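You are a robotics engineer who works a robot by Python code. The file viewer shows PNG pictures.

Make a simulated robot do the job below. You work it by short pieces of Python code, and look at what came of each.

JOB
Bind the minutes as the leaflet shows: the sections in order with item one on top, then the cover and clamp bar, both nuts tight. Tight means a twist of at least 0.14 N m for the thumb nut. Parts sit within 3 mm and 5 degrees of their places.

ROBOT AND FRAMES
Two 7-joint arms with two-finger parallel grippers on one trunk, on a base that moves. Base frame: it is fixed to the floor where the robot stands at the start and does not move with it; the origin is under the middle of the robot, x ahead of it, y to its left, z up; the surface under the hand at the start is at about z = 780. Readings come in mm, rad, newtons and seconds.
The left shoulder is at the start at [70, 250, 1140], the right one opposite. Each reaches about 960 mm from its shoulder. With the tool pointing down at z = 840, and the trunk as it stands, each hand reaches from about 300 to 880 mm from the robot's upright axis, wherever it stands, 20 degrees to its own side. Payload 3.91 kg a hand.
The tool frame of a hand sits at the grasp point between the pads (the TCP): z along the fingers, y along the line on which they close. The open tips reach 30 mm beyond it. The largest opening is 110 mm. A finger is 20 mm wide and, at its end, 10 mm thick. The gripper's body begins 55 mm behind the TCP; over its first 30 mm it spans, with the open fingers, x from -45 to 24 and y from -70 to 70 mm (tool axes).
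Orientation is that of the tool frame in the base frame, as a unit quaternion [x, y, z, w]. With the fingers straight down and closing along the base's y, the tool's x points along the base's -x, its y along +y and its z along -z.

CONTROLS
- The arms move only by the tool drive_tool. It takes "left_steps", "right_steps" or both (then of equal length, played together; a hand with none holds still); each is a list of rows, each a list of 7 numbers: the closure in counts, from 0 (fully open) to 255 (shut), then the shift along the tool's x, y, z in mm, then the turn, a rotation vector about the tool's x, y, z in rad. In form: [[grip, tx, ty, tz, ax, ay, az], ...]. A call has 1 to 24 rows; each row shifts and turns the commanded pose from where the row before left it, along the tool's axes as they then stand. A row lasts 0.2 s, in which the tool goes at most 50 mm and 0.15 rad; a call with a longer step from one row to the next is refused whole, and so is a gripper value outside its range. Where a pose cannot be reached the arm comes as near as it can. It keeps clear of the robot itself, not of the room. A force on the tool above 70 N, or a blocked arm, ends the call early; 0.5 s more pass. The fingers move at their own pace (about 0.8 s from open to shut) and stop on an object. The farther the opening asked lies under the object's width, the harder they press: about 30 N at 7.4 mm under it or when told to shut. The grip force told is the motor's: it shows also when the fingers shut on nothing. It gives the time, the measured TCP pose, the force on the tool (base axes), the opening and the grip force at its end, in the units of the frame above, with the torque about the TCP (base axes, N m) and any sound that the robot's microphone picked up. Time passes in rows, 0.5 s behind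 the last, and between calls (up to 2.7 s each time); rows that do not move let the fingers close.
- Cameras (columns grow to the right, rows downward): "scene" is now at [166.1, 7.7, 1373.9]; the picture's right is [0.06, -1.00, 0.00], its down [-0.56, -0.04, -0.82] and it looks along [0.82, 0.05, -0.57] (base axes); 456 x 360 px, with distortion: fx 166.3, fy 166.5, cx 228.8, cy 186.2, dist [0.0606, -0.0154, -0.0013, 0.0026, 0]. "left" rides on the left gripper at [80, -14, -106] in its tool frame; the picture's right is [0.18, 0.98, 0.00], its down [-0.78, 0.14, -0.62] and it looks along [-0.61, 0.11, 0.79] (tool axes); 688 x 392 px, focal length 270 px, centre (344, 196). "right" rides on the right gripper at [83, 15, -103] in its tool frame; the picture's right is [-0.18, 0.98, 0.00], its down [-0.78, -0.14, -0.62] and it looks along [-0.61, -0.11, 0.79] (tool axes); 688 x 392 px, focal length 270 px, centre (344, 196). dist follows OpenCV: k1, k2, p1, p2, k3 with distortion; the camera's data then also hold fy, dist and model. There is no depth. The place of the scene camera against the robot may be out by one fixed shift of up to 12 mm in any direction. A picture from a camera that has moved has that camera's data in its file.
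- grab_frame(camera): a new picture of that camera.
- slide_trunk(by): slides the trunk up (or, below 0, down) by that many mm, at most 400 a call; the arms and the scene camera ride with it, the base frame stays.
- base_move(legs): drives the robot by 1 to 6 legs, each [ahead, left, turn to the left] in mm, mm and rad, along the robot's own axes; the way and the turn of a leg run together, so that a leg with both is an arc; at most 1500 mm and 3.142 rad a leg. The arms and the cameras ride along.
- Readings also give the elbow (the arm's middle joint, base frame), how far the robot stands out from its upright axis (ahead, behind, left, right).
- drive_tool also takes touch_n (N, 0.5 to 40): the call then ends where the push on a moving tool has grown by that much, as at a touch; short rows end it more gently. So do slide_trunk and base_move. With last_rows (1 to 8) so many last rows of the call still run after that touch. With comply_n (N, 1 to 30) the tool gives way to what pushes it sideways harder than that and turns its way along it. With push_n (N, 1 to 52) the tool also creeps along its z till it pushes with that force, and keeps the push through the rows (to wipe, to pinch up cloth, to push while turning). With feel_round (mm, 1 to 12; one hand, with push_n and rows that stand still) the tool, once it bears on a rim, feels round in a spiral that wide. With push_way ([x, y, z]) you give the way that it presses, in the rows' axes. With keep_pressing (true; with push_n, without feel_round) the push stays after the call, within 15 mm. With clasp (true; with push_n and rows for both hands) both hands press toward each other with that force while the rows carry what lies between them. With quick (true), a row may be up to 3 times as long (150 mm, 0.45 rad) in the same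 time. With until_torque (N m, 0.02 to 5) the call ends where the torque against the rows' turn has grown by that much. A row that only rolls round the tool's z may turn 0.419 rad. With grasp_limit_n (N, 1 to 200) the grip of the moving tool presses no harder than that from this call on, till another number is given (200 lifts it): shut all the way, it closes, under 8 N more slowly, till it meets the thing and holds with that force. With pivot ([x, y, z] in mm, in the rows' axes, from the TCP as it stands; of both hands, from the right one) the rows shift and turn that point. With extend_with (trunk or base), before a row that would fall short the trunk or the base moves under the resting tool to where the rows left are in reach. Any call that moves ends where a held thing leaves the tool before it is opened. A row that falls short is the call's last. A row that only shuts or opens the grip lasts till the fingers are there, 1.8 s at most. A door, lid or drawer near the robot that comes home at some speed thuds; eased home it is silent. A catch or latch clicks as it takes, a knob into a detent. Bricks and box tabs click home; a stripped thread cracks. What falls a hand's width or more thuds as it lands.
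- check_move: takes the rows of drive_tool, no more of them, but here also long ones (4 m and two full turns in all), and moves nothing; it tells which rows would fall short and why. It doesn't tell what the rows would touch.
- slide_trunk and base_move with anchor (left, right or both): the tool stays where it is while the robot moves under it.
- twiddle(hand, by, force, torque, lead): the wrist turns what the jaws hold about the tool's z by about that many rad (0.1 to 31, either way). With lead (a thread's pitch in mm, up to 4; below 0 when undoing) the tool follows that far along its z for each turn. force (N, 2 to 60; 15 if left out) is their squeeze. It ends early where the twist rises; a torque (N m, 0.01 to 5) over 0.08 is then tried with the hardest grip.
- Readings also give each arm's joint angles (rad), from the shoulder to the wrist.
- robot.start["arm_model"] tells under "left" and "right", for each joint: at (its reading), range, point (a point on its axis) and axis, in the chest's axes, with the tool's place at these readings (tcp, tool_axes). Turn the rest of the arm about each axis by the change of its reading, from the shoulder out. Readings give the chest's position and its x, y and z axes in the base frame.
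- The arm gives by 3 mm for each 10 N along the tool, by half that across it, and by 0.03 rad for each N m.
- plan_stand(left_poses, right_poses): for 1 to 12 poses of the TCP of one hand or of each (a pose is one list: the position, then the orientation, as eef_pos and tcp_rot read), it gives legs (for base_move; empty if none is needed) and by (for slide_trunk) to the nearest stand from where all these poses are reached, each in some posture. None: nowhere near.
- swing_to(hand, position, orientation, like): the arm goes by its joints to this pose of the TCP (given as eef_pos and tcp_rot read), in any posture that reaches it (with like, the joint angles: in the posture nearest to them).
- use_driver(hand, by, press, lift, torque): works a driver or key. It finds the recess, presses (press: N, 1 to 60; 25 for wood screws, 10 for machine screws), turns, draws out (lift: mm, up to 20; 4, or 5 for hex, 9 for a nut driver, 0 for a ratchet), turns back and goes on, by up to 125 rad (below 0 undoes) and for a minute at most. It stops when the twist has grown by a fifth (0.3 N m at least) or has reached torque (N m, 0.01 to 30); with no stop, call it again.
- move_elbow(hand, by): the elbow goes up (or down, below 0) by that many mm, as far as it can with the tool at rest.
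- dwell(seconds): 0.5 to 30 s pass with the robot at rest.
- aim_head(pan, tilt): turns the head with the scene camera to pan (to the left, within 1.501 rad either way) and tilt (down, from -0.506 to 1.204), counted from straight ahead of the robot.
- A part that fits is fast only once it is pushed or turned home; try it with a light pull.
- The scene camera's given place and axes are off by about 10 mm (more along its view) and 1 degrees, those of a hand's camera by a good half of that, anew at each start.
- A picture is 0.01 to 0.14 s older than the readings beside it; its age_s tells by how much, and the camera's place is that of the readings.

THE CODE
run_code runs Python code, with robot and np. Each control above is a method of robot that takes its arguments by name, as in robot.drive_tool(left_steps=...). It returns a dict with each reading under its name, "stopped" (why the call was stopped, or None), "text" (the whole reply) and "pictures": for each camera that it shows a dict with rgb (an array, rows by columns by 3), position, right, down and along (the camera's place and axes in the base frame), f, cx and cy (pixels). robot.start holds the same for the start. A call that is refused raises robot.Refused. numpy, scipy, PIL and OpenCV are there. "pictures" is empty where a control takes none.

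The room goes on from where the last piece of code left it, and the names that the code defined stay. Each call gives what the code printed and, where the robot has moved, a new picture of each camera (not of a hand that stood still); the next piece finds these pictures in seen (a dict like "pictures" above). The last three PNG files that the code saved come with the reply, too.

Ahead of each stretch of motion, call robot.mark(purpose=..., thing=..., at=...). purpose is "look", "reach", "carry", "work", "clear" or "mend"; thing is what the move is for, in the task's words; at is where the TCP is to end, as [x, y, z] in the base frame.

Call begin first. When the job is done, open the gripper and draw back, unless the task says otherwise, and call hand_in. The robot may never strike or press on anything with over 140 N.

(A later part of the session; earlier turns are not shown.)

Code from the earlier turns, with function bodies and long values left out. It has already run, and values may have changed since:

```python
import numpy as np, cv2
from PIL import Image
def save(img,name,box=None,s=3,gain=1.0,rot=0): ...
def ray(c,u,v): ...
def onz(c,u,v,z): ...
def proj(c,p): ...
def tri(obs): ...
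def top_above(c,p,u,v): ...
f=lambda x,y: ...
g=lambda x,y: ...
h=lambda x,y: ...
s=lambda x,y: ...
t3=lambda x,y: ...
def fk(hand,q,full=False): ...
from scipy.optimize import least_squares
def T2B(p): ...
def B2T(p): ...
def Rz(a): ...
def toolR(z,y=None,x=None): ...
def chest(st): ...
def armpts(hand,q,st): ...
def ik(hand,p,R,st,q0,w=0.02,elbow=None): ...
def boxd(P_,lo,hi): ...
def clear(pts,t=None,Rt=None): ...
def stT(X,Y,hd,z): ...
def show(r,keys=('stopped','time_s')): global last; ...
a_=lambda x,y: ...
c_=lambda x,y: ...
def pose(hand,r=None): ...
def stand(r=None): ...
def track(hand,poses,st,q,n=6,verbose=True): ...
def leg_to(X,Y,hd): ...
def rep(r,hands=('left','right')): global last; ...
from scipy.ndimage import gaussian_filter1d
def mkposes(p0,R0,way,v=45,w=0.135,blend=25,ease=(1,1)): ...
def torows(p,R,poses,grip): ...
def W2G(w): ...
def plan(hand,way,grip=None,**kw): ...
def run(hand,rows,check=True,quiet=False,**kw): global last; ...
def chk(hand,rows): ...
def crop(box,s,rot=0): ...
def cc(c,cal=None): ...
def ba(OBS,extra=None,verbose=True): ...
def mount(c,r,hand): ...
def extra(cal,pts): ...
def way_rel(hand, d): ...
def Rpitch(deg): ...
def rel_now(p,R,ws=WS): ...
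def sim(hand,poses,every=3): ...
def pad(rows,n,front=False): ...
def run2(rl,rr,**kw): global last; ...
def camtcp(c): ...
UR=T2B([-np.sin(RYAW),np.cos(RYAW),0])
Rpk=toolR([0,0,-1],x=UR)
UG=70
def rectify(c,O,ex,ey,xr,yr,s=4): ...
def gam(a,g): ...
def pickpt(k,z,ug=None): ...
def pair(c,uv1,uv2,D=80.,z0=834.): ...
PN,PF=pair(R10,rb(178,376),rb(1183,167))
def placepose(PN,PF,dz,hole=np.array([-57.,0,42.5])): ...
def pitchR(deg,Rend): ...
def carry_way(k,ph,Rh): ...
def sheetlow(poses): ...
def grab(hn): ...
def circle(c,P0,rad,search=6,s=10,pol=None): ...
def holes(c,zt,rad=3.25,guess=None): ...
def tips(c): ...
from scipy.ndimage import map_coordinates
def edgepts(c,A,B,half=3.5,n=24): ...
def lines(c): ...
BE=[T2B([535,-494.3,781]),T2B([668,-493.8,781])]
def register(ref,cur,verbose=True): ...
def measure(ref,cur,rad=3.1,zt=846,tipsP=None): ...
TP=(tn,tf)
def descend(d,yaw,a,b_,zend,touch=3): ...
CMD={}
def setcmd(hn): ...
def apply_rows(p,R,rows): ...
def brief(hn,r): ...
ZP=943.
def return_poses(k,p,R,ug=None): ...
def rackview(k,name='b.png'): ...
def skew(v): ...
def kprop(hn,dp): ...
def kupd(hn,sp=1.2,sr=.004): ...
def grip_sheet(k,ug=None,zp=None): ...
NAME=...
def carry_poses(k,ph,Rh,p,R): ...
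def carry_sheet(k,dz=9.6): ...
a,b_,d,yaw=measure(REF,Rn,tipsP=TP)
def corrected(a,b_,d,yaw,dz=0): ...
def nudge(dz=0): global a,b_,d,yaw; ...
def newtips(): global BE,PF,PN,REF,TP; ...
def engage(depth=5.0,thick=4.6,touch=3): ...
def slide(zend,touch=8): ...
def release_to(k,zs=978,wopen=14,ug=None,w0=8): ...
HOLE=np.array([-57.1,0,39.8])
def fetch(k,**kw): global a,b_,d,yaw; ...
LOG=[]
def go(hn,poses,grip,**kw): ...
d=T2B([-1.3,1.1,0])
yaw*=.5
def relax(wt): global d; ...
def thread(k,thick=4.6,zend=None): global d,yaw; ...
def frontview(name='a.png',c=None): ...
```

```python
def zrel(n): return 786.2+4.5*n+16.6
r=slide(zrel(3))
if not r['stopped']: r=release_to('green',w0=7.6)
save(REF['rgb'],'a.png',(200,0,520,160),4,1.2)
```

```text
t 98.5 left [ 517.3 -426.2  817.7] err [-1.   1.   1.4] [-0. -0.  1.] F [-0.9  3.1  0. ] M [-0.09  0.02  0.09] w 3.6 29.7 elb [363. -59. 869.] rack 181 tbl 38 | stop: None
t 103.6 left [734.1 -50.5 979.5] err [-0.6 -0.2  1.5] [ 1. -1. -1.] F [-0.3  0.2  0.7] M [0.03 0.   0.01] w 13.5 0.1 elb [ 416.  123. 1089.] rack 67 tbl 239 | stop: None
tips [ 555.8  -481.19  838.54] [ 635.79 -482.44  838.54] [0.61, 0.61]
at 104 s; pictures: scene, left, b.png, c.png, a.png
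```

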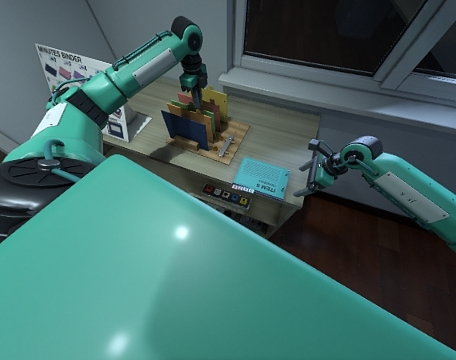

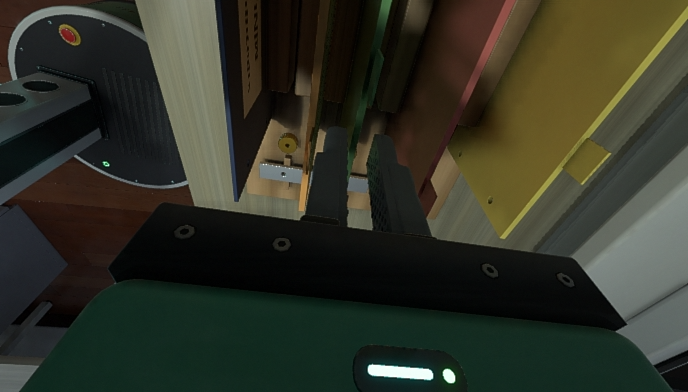

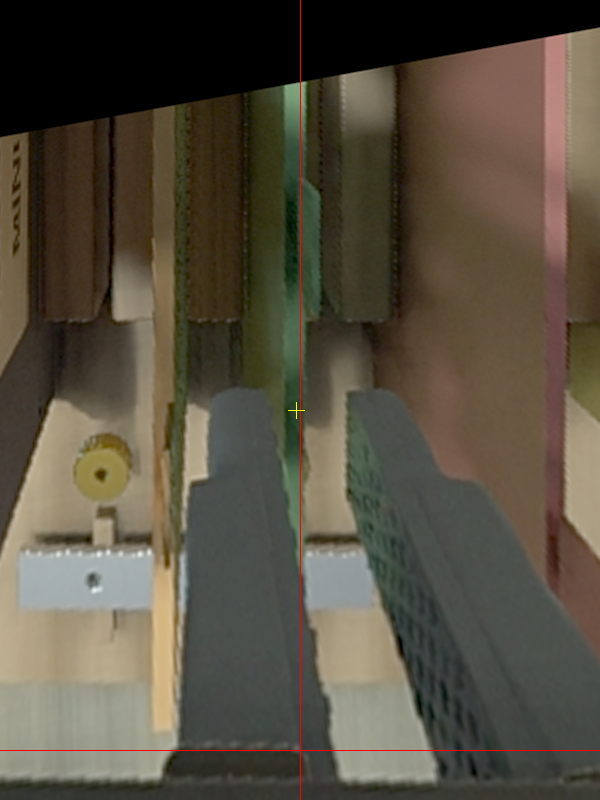

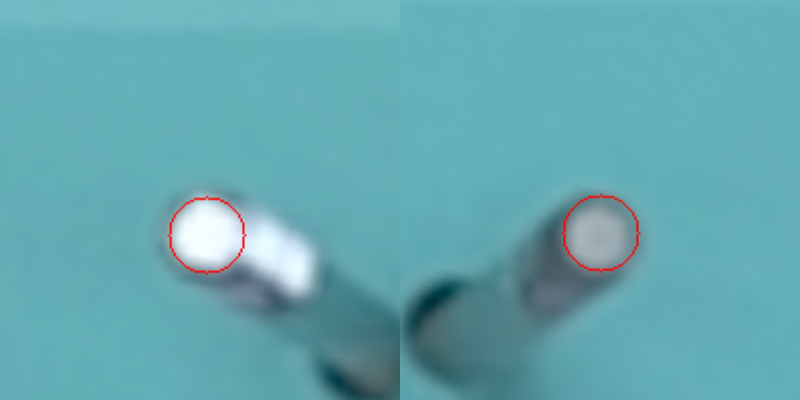

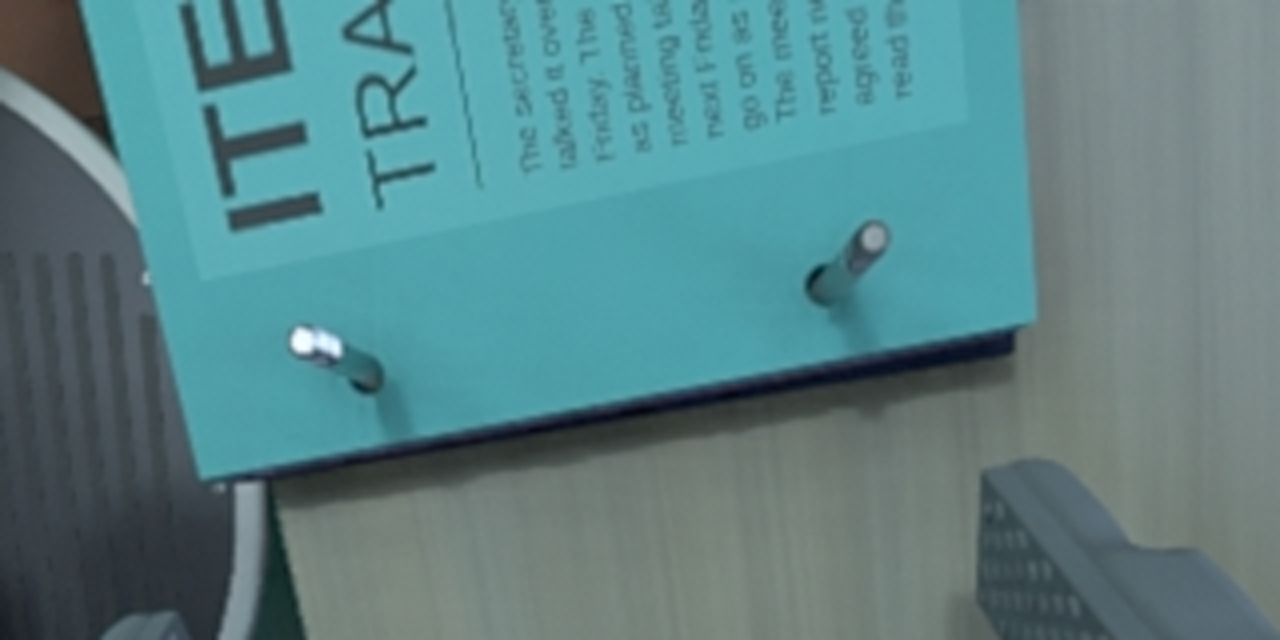

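```python
def fetch(k,dz=9.2,**kw):
    global a,b_,d,yaw,HOLE
    r=grip_sheet(k,**kw);assert not r['stopped'] and .5<r['left_grip_width']<5.5
    zc=(r['left_eef_pos'][2]+camtcp(grab('left'))[0][2])/2
    HOLE=np.array([-54.8-((kw.get('ug') or UG)-UG),0,39.4+.8*(zc-942.2)])
    r=carry_sheet(k,dz);assert not r['stopped']
    a,b_,d,yaw=measure(REF,grab('right'),tipsP=TP,zt=848)
fetch('green');relax(.6)
r=thread('green')
```

```text
t 105.0 left [733.  -49.5 943.1] err [-1.7  0.8  0.1] [-1.  1. -1.] F [-0.5 -1.1  0. ] M [-0.02 -0.02 -0.01] w 3.9 30.3 elb [ 410.  125. 1079.] rack 31 tbl 203 | stop: None
t 110.1 left [ 515.6 -425.1  845.5] err [-0.8  0.7 -2.2] [-0.  2.  0.] F [ 0.8  0.5 -1.2] M [-0.03  0.12 -0.02] w 3.9 29.9 elb [388. -59. 886.] rack 155 tbl 43 | stop: None
reg [1.86 1.   3.9 ] 0.0019 res [ 0.05 -0.03  0.06  0.03 -0.07 -0.02] rms [np.float64(0.06), np.float64(0.04), np.float64(0.08), np.float64(0.12), np.float64(0.05), np.float64(0.09)]
holes [ 556.72 -479.94  848.76] [ 636.72 -480.89  848.76] score [0.66, 0.65] shift [ -0.93  -1.4  -10.22] yaw deg -0.22
aim shift [-1.42 -1.01]
t 110.8 left [ 515.6 -424.8  842.2] err [ 0.6  1.6 -2.8] [ 3. -3. -5.] F [ 0.1  0.3 -1.2] M [-0.05  0.1   0.01] w 3.9 30.4 elb [383. -57. 878.] rack 162 tbl 42 | stop: None
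reg [1.83 1.12 3.99] 0.0018 res [ 0.08 -0.07  0.08  0.   -0.11  0.02] rms [np.float64(0.06), np.float64(0.04), np.float64(0.08), np.float64(0.1), np.float64(0.05), np.float64(0.05)]
holes [ 556.12 -480.37  846.74] [ 636.1  -482.01  846.74] score [0.66, 0.77] shift [-0.31 -0.62 -8.2 ] yaw deg 0.28
t 112.1 left [ 515.3 -426.2  833.1] err [ 0.5  0.5 -1.3] [1. 0. 4.] F [ 0.4  0.5 -0.5] M [0.01 0.07 0.02] w 3.8 30.6 elb [377. -60. 875.] rack 165 tbl 41 | stop: None
tip scores [0.57, 0.43]
at 112 s; pictures: scene, left, a.png, b.png
```

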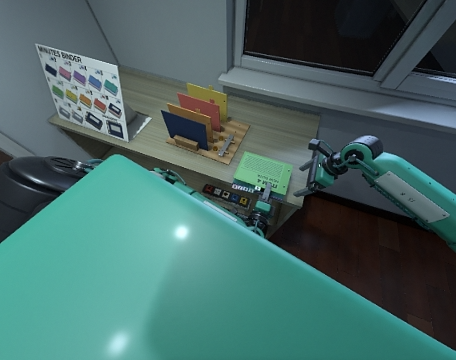

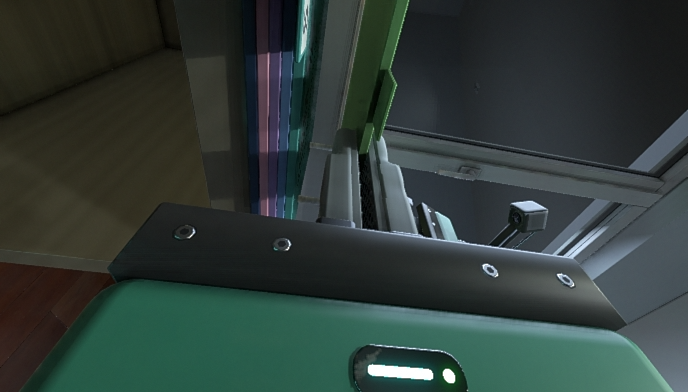

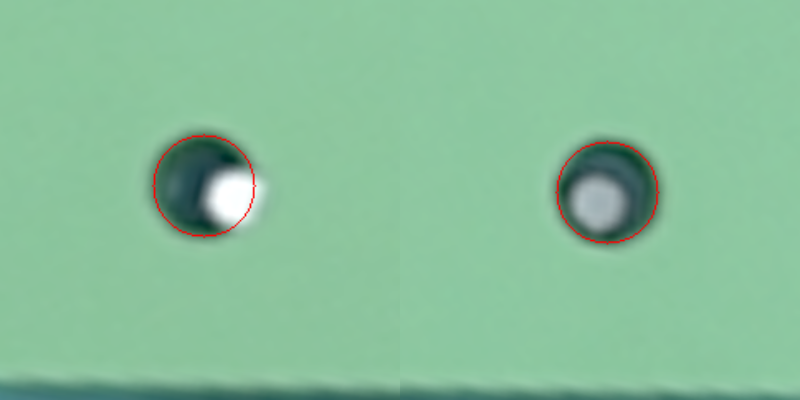

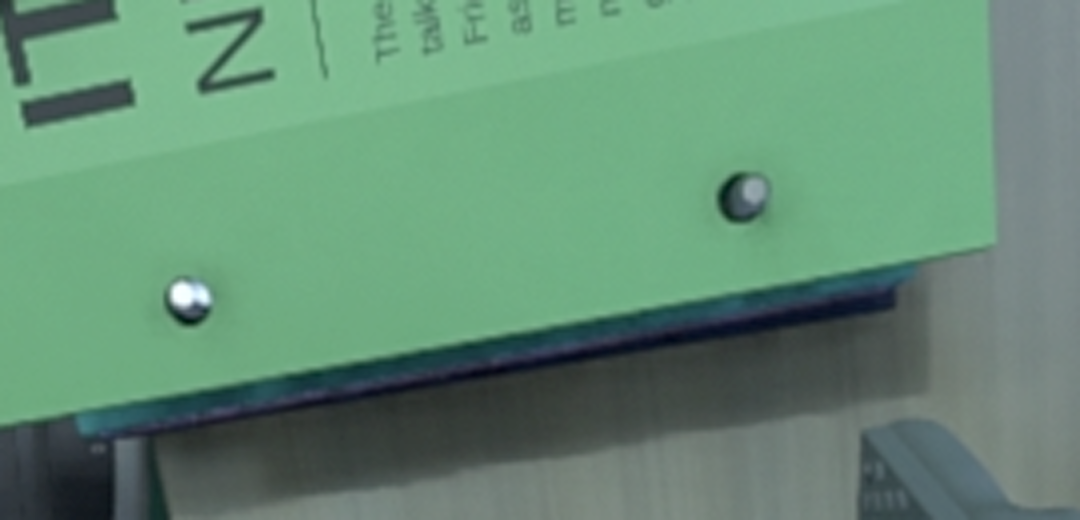

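```python
def edgepts(c,A,B,half=3.5,n=24,sign=0):
    k=cc(c);A=np.array(A,float);B=np.array(B,float);d_=(B-A)/np.linalg.norm(B-A);nn=np.cross([0,0,1],d_)
    ts=np.arange(-half,half+.01,.1);im=np.sqrt(c['rgb'].astype(float)+4);S_=[];off=[]
    for s_ in np.linspace(0,1,n):
        P_=A+(B-A)*s_;prof=0
        for e in (-1,0,1):
            uv=proj(k,P_+d_*e+ts[:,None]*nn)
            prof=prof+np.stack([map_coordinates(im[...,ch],[uv[:,1],uv[:,0]],order=1) for ch in range(3)],1)
        G=gaussian_filter1d(prof,4,axis=0,order=1,mode='nearest')
        g=np.maximum(sign*G[:,:2].sum(1),1e-9) if sign else np.linalg.norm(G,axis=1)
        i=g.argmax();lo=max(0,i-7);w=np.maximum(g[lo:i+8]-g[i]*.5,0);S_.append(s_);off.append((w*ts[lo:i+8]).sum()/w.sum())
    S_=np.array(S_);off=np.array(off)
    fit=least_squares(lambda x:x[0]+x[1]*S_-off,[np.median(off),0],loss='cauchy',f_scale=.15).x
    return proj(k,np.array([A+nn*fit[0],B+nn*(fit[0]+fit[1])])),float(np.median(np.abs(fit[0]+fit[1]*S_-off)))
def lines(c):
    return [edgepts(c,T2B([526,-570,780]),T2B([526,-503,780])),edgepts(c,T2B([532,-576,780]),T2B([650,-576,780])),edgepts(c,BE[0],BE[1],sign=-1)],[780,780,BE[0][2]]
_=register(REF,grab('right'))
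r=slide(zrel(4))
if not r['stopped']: r=release_to('yellow',w0=7.6,zs=982)
save(REF['rgb'],'a.png',(200,0,520,160),4,1.2)
```

```text
reg [0.7  0.17 0.89] 0.0024 res [ 0.08 -0.07 -0.01  0.03 -0.02 -0.01] rms [0.06, 0.04, 0.06, 0.11, 0.05, 0.09]
t 113.2 left [ 515.9 -426.9  821.9] err [ 1.1 -0.2  1.1] [ 0. -3.  6.] F [ 0.6  2.8 -0.7] M [-0.15  0.07  0.12] w 3.9 30.0 elb [374. -61. 872.] rack 169 tbl 40 | stop: None
t 118.0 left [871.1 -59.2 980.2] err [ 1.  -1.4 -1.8] [-3. -0. -4.] F [ 0.9 -0.3 -0.7] M [ 0.02 -0.01  0.  ] w 13.7 0.1 elb [ 513.    9. 1086.] rack 68 tbl 236 | stop: None
tips [ 555.98 -481.21  838.52] [ 635.97 -482.54  838.52] [0.57, 0.56]
at 118 s; pictures: scene, left, b.png, c.png, a.png
```

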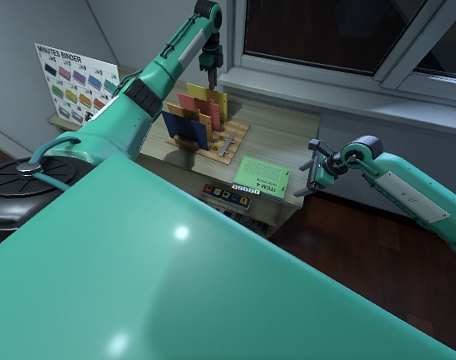

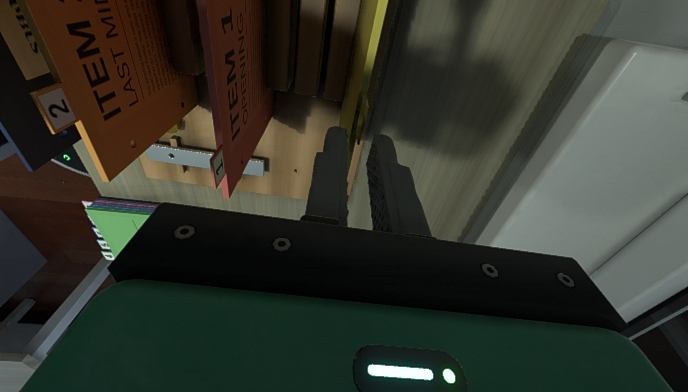

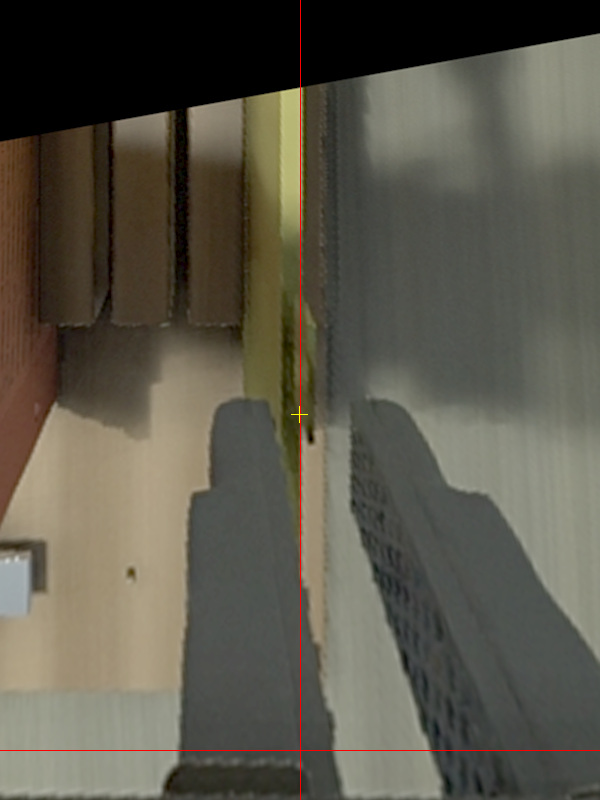

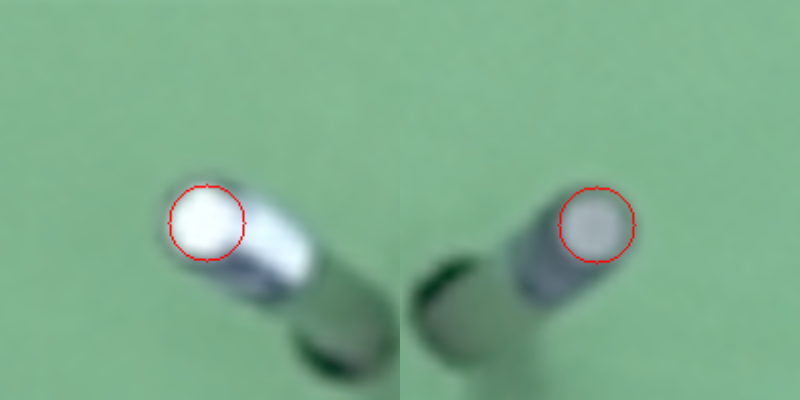

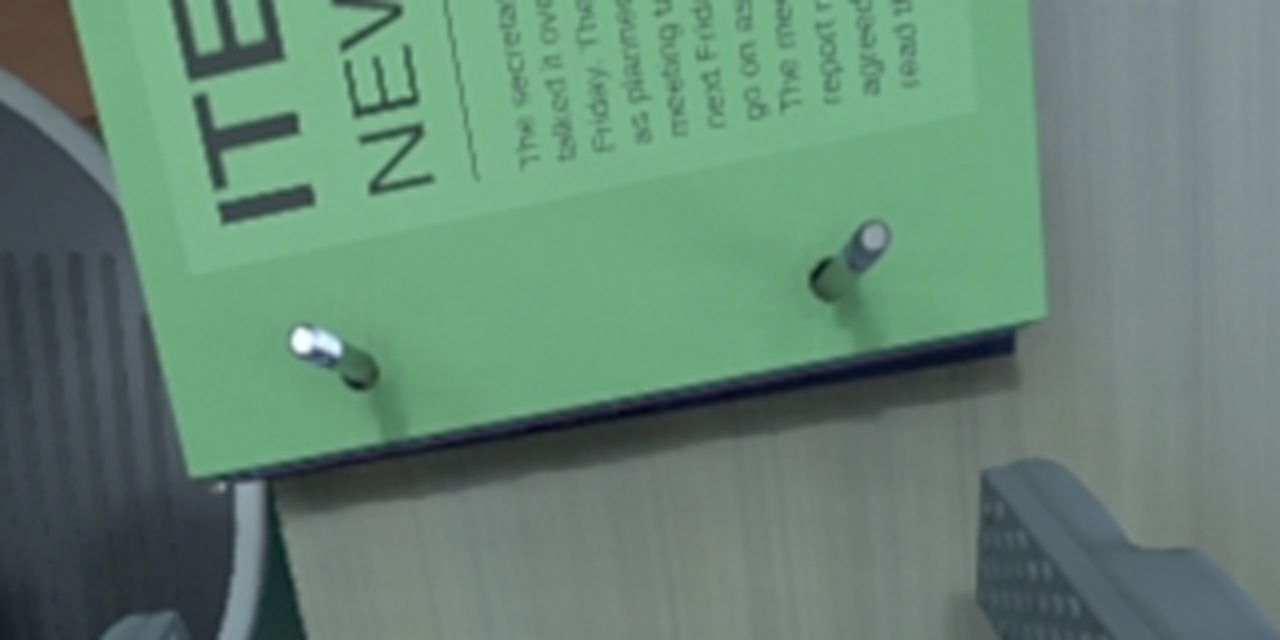

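```python
fetch('yellow');relax(.6)
r=thread('yellow')
```

```text
t 120.3 left [869.5 -57.5 941.5] err [-0.6  0.3 -1.5] [-3.  3. -4.] F [-0.2 -0.3 -0.3] M [-0.04  0.01 -0.02] w 3.8 30.2 elb [ 504.    9. 1065.] rack 29 tbl 201 | stop: None
t 125.1 left [ 518.4 -428.2  847.7] err [ 0.5 -2.5 -0. ] [-1.  1.  0.] F [-0.6  0.  -1. ] M [-0.04  0.11 -0.01] w 3.8 30.4 elb [366. -57. 870.] rack 178 tbl 41 | stop: None
reg [-0.11  0.57  0.43] 0.0001 res [ 0.04 -0.04 -0.03  0.04  0.01 -0.02] rms [0.09, 0.05, 0.05, 0.05, 0.04, 0.06]
holes [ 557.38 -485.47  848.37] [ 637.38 -486.5   848.37] score [0.9, 0.93] shift [-1.41  4.11 -9.85] yaw deg -0.22
aim shift [-1.1   2.63]
t 126.3 left [ 519.  -424.   845.5] err [ 1.9 -0.8 -0.2] [-1. -3.  4.] F [ 0.6 -0.2 -1.1] M [-0.02  0.1  -0.04] w 3.8 29.4 elb [363. -52. 870.] rack 179 tbl 39 | stop: None
reg [0.12 0.61 0.35] -0.0008 res [ 0.03 -0.02  0.01 -0.   -0.03  0.02] rms [0.09, 0.05, 0.05, 0.11, 0.04, 0.1]
holes [ 557.   -481.52  845.34] [ 636.99 -482.45  845.34] score [0.75, 0.88] shift [-1.03  0.11 -6.82] yaw deg -0.28
t 127.8 left [ 517.4 -423.2  835.8] err [ 0.4 -0.2 -1. ] [ 0.  2. -1.] F [ 0.4  0.1 -0.6] M [-0.01  0.06  0.05] w 3.8 30.4 elb [362. -49. 869.] rack 182 tbl 39 | stop: None
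tip scores [0.65, 0.45]
at 128 s; pictures: scene, left, a.png, b.png
```

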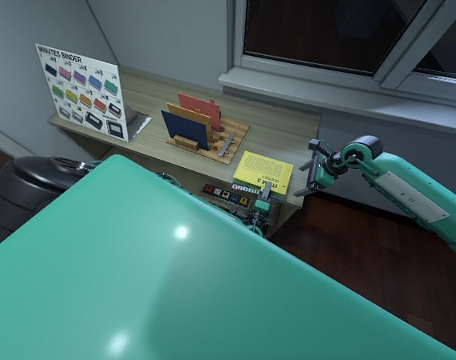

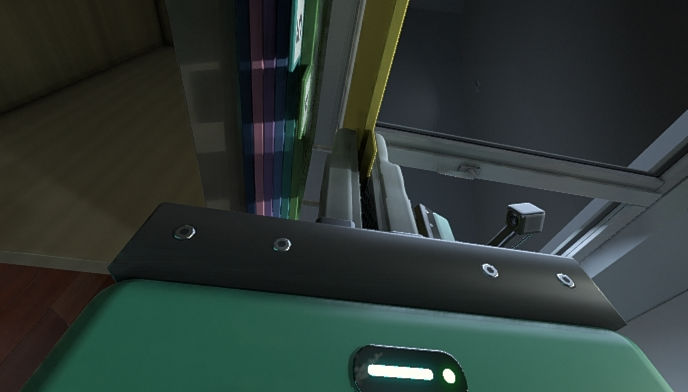

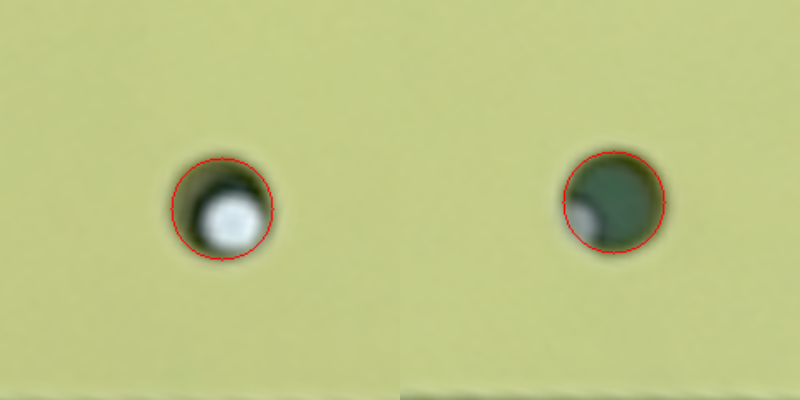

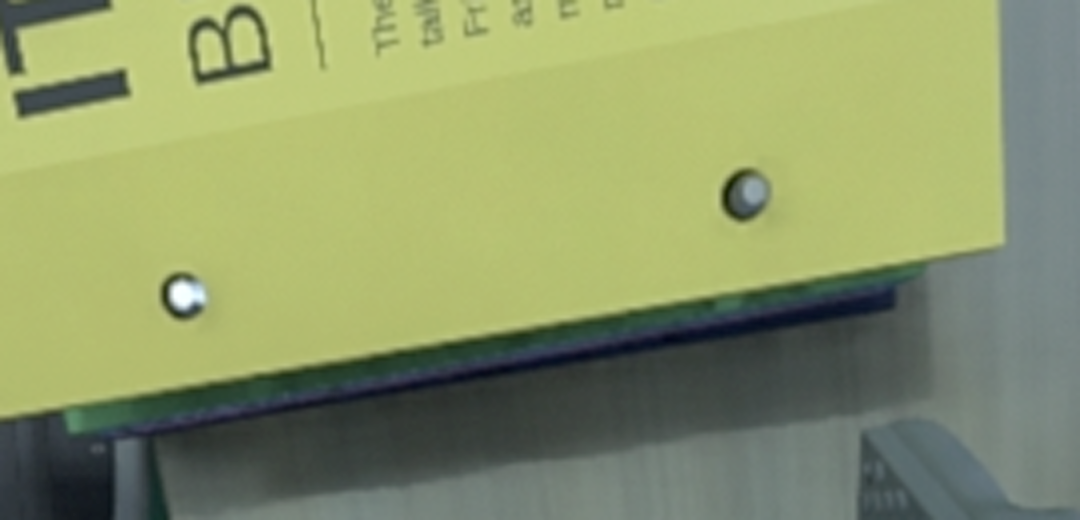

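```python
def release_to(k,zs=978,wopen=14,ug=None,w0=7.6,far=0):
    p,R=CMD['left'];back=-R[:,2]
    poses=[(p,R)]+[(p+back*s_,R) for s_ in ((9,22,36) if not far else (9,22,35,46))]
    p1=p+back*(47+8*far);pp_=pickpt(k,zs,ug);x0=B2T(pp_)[0]
    way=[(p1,R),(np.array([*(p1+T2B([4,10,0]))[:2],max(p1[2]+50,880)]),pitchR(80,R)),(T2B([max(590,(x0+480)/2-25),-295,985]),pitchR(42,R)),(pp_+T2B([-6,-40,42-(zs-978)]),pitchR(3,R)),(pp_+[0,0,16-(zs-978)/2],Rpk)]
    poses+=mkposes(*poses[-1],way,v=48,w=.145,blend=30)+[(pp_+[0,0,6],Rpk),(pp_,Rpk)]
    assert len(poses)<=24,len(poses)
    gf=lambda i,n:W2G(w0) if i<7 else W2G(wopen)
    t=robot.check_move(left_steps=torows(p,R,poses,gf))['text'];assert 'every row is in reach' in t,t
    lowest=min((a_+b__@np.array([0,0,30]))[2] for a_,b__ in poses[:-2] if B2T(a_)[1]>-150 and B2T(a_)[0]>620);assert lowest>955,lowest
    robot.mark(purpose='reach',thing=NAME[k],at=pickpt(k,ZP,ug).round().tolist())
    r=go('left',poses,gf,sp=2)
    rackview(k);newtips();return r
def carry_poses(k,ph,Rh,p,R):
    x0=B2T(p)[0];sh=B2T(ph)[1]+425
    way=[(p+[0,0,58],R),(p+[0,0,72]-UR*235,R),(T2B([max(595,(x0+540)/2-25),-345+.4*sh,975]),pitchR(45,Rh)),(ph+T2B([4,22,46]),pitchR(87,Rh)),(ph+[0,0,13],Rh)]
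    return mkposes(p,R,way,v=48,w=.145,blend=30)+[(ph+[0,0,5],Rh),(ph,Rh)]
r=slide(zrel(5))
if not r['stopped']: r=release_to('orange',ug=108,far=1)
save(REF['rgb'],'a.png',(200,0,520,160),4,1.2)
```

```text
t 128.7 left [ 517.  -423.8  825.4] err [ 0.  -0.7  0.1] [ 0.  0. -7.] F [ 0.5 -0.2 -1.3] M [-0.06  0.03  0.01] w 3.8 29.5 elb [355. -48. 869.] rack 185 tbl 39 | stop: None
t 133.9 left [711.5 -11.2 980. ] err [ 1.8 -0.4  2. ] [-4. -2.  4.] F [-0.3 -0.1  0.2] M [0.01 0.   0.02] w 14.3 0.1 elb [ 381.  148. 1091.] rack 67 tbl 239 | stop: None
tips [ 552.49 -489.01  839.6 ] [ 632.49 -489.33  839.6 ] [0.32, 0.18]
at 134 s; pictures: scene, left, b.png, c.png, a.png
```

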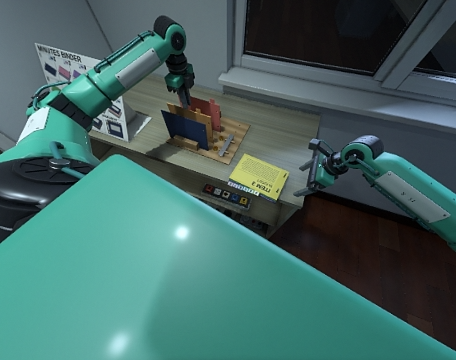

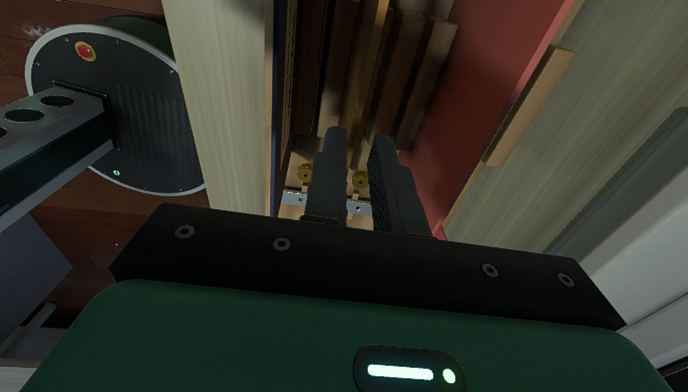

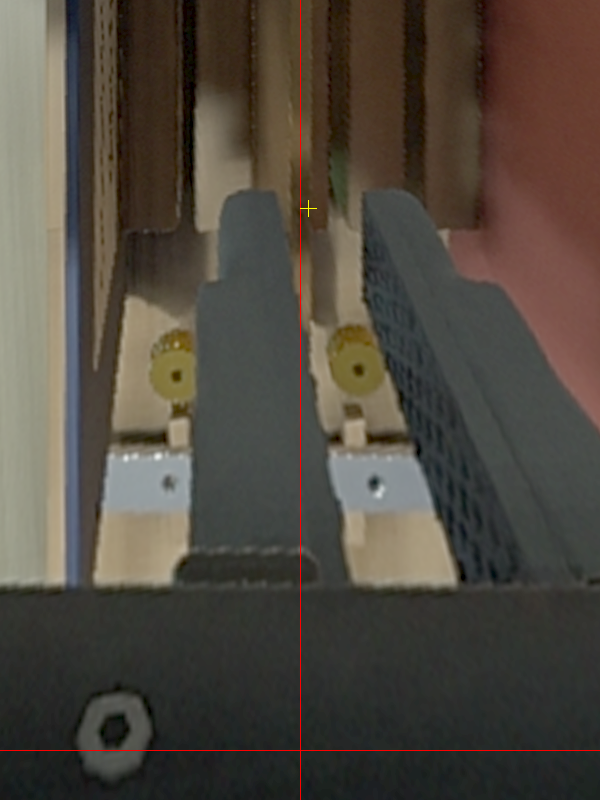

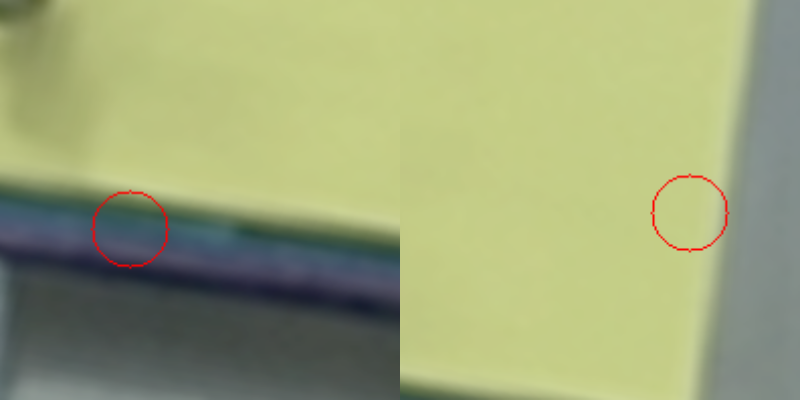

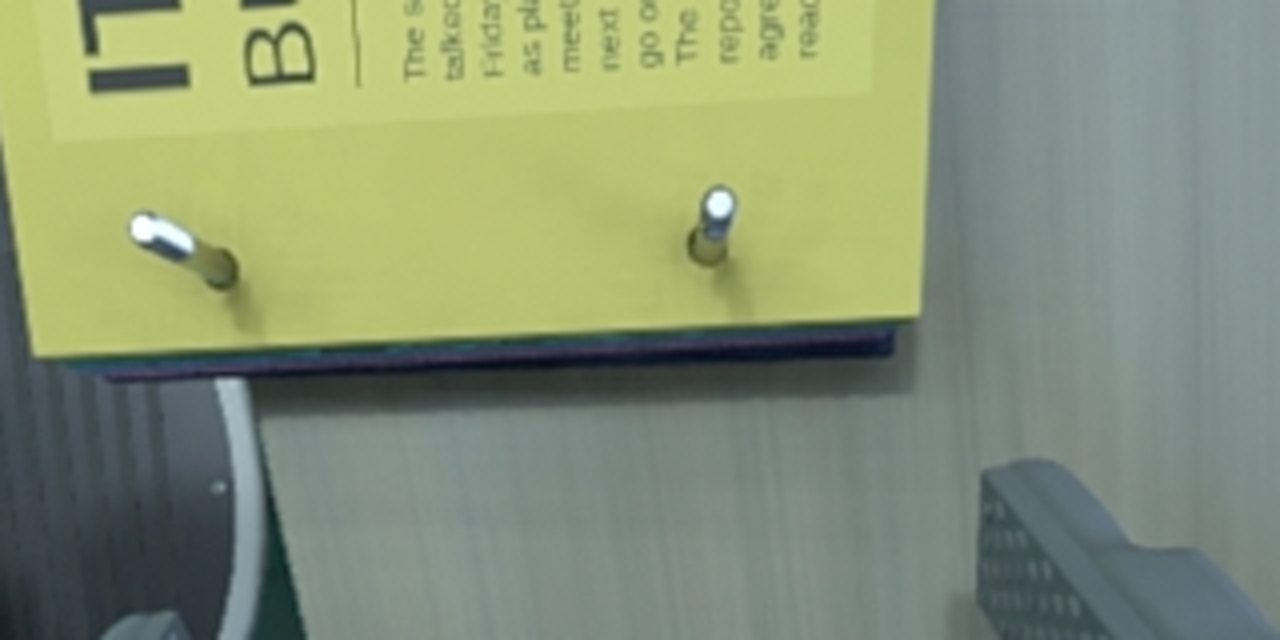

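```python
ra=crop((200,0,520,160),4)
c=grab('right');PN,PF=pair(c,ra(143,229),ra(719,204))
def lines(c):
    return [edgepts(c,T2B([526,-570,780]),T2B([526,-503,780])),edgepts(c,T2B([532,-576,780]),T2B([650,-576,780])),edgepts(c,BE[0],BE[1],sign=-1)],[780,780,BE[0][2]]
newtips();newtips()
dx=(PF-PN)/80;dy=np.cross([0,0,1],dx)
print('yaw',np.degrees(np.arctan2(*B2T(dx)[1::-1])),'corners',[B2T(PN+dx*i+dy*j)[:2].round().tolist() for i,j in ((-35,-13),(-35,197),(115,197),(115,-13))],'centre',B2T(PN+dx*40+dy*92))
print([ (B2T(onz(cc(REF),*l[0][0],780)),B2T(onz(cc(REF),*l[0][1],780)),l[1]) for l in lines(REF)[0]])
save(seen['scene']['rgb'],'a.png',(150,80,330,230),6,1.3)
```

```text
tips [ 537.02 -462.29  838.54] [ 616.14 -474.18  838.54] [0.54, 0.71]
tips [ 536.96 -462.5   838.56] [ 616.08 -474.32  838.56] [0.54, 0.71]
yaw -8.497480015864562 corners [[500.0, -470.0], [531.0, -262.0], [680.0, -285.0], [649.0, -492.0]] centre [ 590.12 -377.42  838.56]
[(array([ 526.27, -570.  ,  780.  ]), array([ 526.38, -503.  ,  780.  ]), 0.07961444397525606), (array([ 532. , -573.9,  780. ]), array([ 650.  , -574.64,  780.  ]), 0.033209499782859475), (array([ 509.75, -472.49,  780.  ]), array([ 638.94, -491.57,  780.  ]), 0.07161828382910485)]
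at 134 s; pictures: c.png, a.png
```

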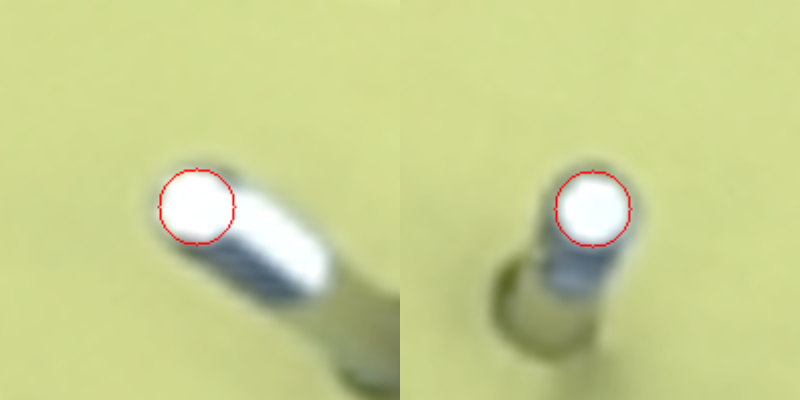

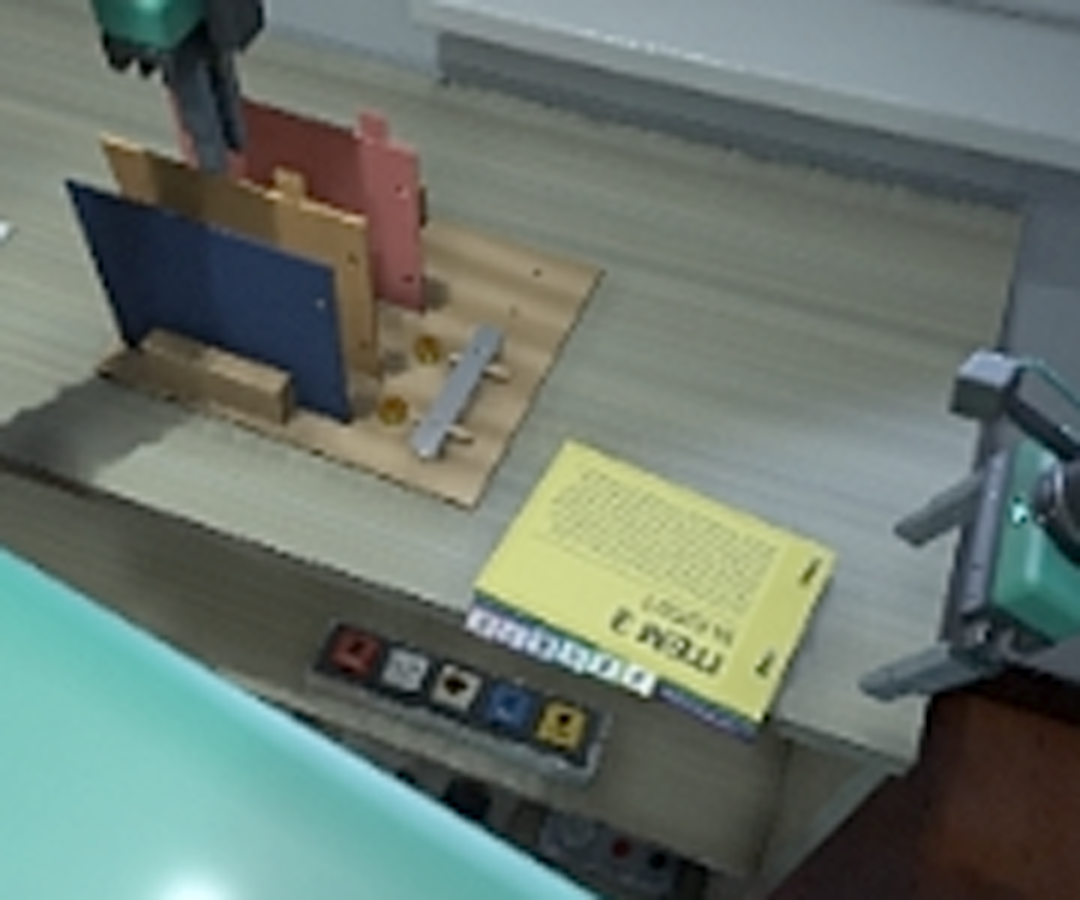

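```python
_fetch=fetch
def fetch(k,dz=9.2,**kw):
    global a,b_,d,yaw,HOLE
    r=grip_sheet(k,**kw);assert not r['stopped'] and .5<r['left_grip_width']<5.5
    zc=(r['left_eef_pos'][2]+camtcp(grab('left'))[0][2])/2
    HOLE=np.array([-55.6-((kw.get('ug') or UG)-UG),0,39.6+.8*(zc-942.2)])
    r=carry_sheet(k,dz);assert not r['stopped']
    a,b_,d,yaw=measure(REF,grab('right'),tipsP=TP,zt=848)
fetch('orange',ug=108);relax(.6)
r=thread('orange')
```

```text
t 135.2 left [709.8 -11.1 942.1] err [ 0.2 -0.3 -0.9] [-3. -0.  4.] F [-0.3 -1.  -0.2] M [0.01 0.01 0.  ] w 3.8 29.9 elb [ 375.  149. 1077.] rack 30 tbl 202 | stop: None
t 139.9 left [ 511.1 -365.7  849.3] err [-0.1 -1.7  1.5] [-1.  5. -5.] F [ 0.3 -0.4 -1.6] M [0.05 0.08 0.  ] w 3.8 29.8 elb [386.  21. 924.] rack 159 tbl 49 | stop: None
reg [0.51 1.22 0.47] 0.0021 res [ 0.02 -0.02 -0.    0.01  0.01 -0.02] rms [0.08, 0.03, 0.07, 0.08, 0.05, 0.08]
holes [ 536.79 -464.11  848.06] [ 615.88 -476.13  848.06] score [0.94, 0.9] shift [ 0.19  1.72 -9.49] yaw deg 0.14
aim shift [0.15 0.72]
t 141.4 left [ 510.4 -363.9  835.5] err [-0.6 -0.3 -1. ] [ 2. -0.  4.] F [-0.2  0.6 -0.6] M [0.01 0.07 0.04] w 3.7 30.1 elb [384.  19. 917.] rack 162 tbl 46 | stop: None
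tip scores [0.5, 0.72]
at 141 s; pictures: scene, left, a.png, b.png
```

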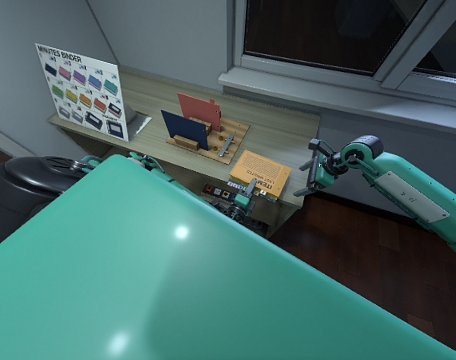

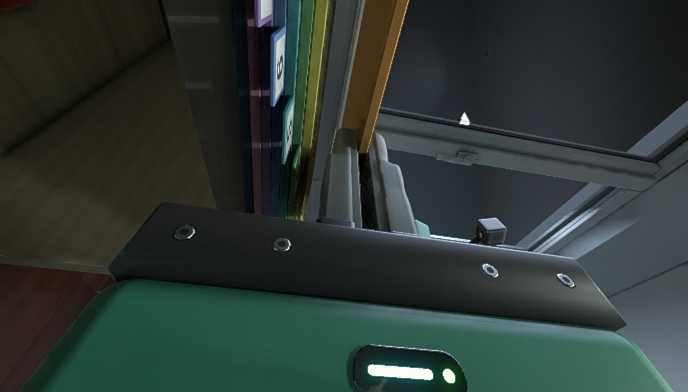

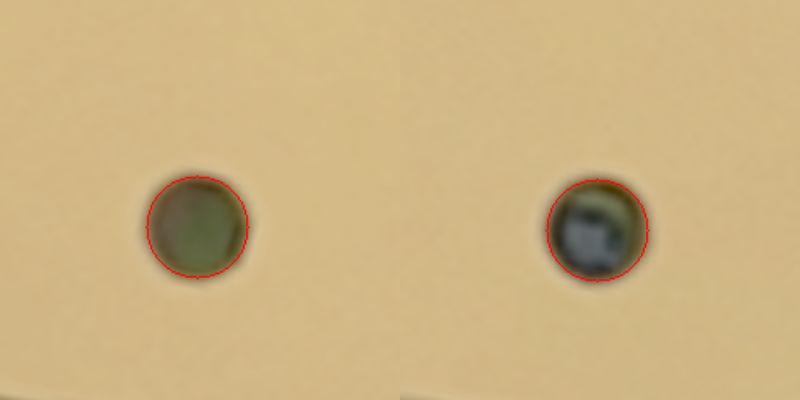

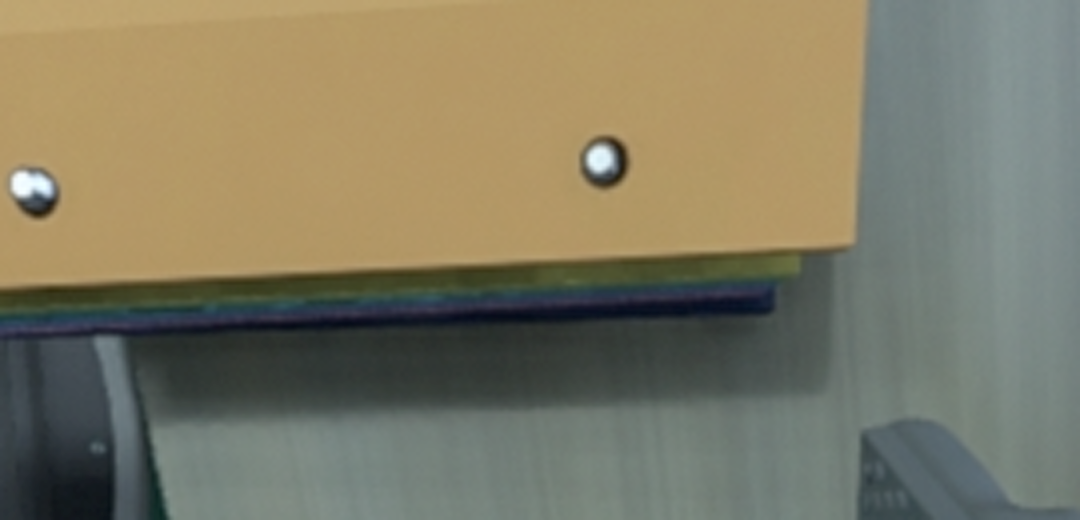

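```python
r=slide(zrel(6))
p,R=CMD['left'];pe=p+R[:,2]*21
robot.mark(purpose='mend',thing='binder dragged toward the table edge',at=pe.round().tolist())
r=go('left',mkposes(p,R,[(pe,R)],v=5,ease=(0,0)),255,touch_n=14)
c=grab('right');save(c['rgb'],'a.png',(200,0,520,160),4,1.2)
```

```text
t 142.3 left [ 510.  -365.5  830.1] err [-1.  -1.8  0.3] [-4. -2. -0.] F [-1.5  1.9  1.9] M [-0.26  0.05 -0.09] w 3.8 30.8 elb [380.  19. 917.] rack 163 tbl 46 | stop: None
t 143.7 left [ 527.9 -367.3  829.4] err [-3.7 -0.4 -0.4] [ 0. -0. -4.] F [-5.4 -0.   1.7] M [-0.14 -0.04 -0.1 ] w 3.8 30.3 elb [390.  18. 924.] rack 155 tbl 28 | stop: None
at 144 s; pictures: scene, left, a.png
```

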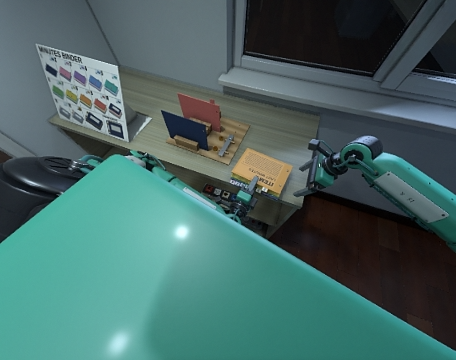

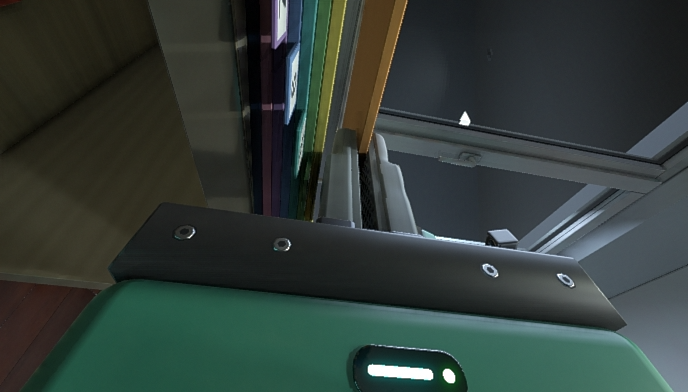

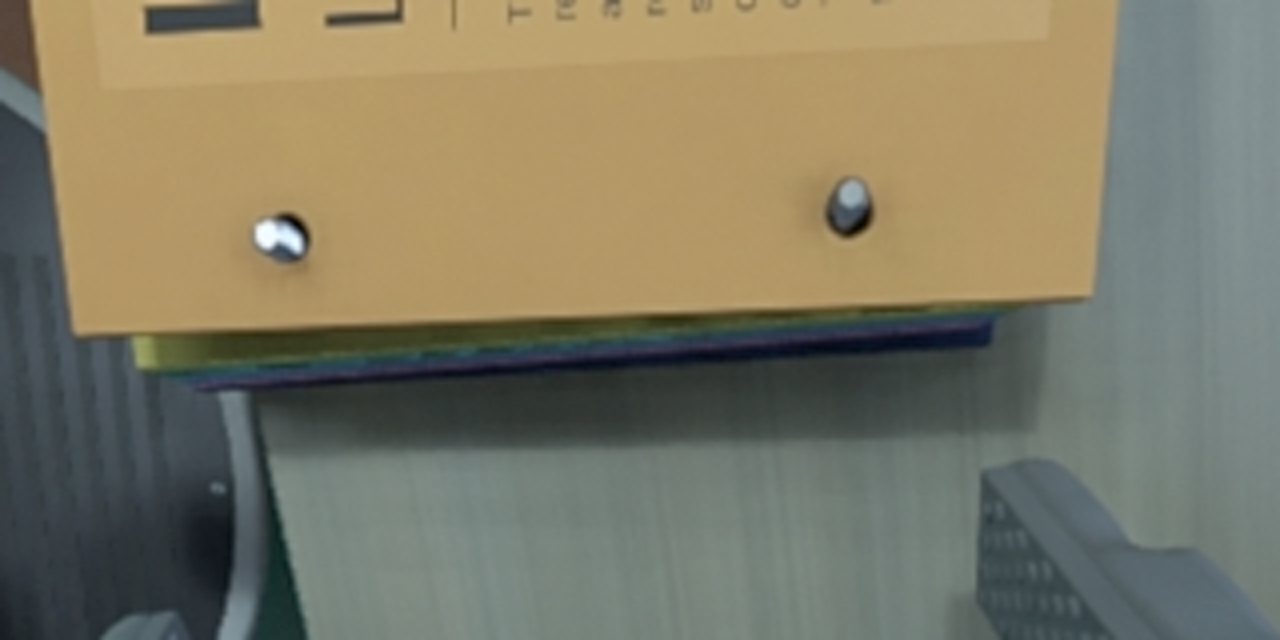

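```python
PN,PF=pair(c,ra(266,234),ra(851,191))
def release_poses(w0=10.5,up=1.4,back0=2.0):
    p,R=CMD['left'];back=-R[:,2];p=p+[0,0,up]
    return [(p+back*back0,R)]+[(p+back*s_,R) for s_ in (10,23,37)],p+back*48
def release_to(k,zs=978,wopen=14,ug=None,w0=10.5,back0=0.,up=1.4):
    p,R=CMD['left'];poses,p1=release_poses(w0,up,back0);pp_=pickpt(k,zs,ug);x0=B2T(pp_)[0]
    way=[(p1,R),(np.array([*(p1+T2B([4,6,0]))[:2],max(p1[2]+50,880)]),pitchR(80,R)),(T2B([max(600,(x0+480)/2-25),-280,985]),pitchR(42,R)),(pp_+T2B([-6,-40,42-(zs-978)]),pitchR(3,R)),(pp_+[0,0,16-(zs-978)/2],Rpk)]
    poses+=mkposes(*poses[-1],way,v=48,w=.145,blend=30)+[(pp_+[0,0,6],Rpk),(pp_,Rpk)]
    assert len(poses)<=24,len(poses)
    gf=lambda i,n:W2G(w0) if i<7 else W2G(wopen)
    t=robot.check_move(left_steps=torows(p,R,poses,gf))['text'];assert 'every row is in reach' in t,t
    lowest=min((a_+b__@np.array([0,0,30]))[2] for a_,b__ in poses[:-2] if B2T(a_)[1]>-150 and B2T(a_)[0]>620);assert lowest>955,lowest
    robot.mark(purpose='reach',thing=NAME[k],at=pickpt(k,ZP,ug).round().tolist())
    r=go('left',poses,gf,sp=2)
    rackview(k);newtips();return r
r=release_to('red',ug=108,back0=2.5)
save(REF['rgb'],'a.png',(200,0,520,160),4,1.2)
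```

```text
t 148.3 left [791.7 -15.9 979.2] err [ 0.8 -0.6  1.2] [-1. -4. -3.] F [ 0.7 -0.1 -0.4] M [-0.03 -0.01  0.  ] w 13.9 0.1 elb [ 441.  112. 1129.] rack 67 tbl 239 | stop: None
tips [ 553.96 -467.53  838.49] [ 633.34 -477.48  838.49] [0.56, 0.59]
at 148 s; pictures: scene, left, b.png, c.png, a.png
```

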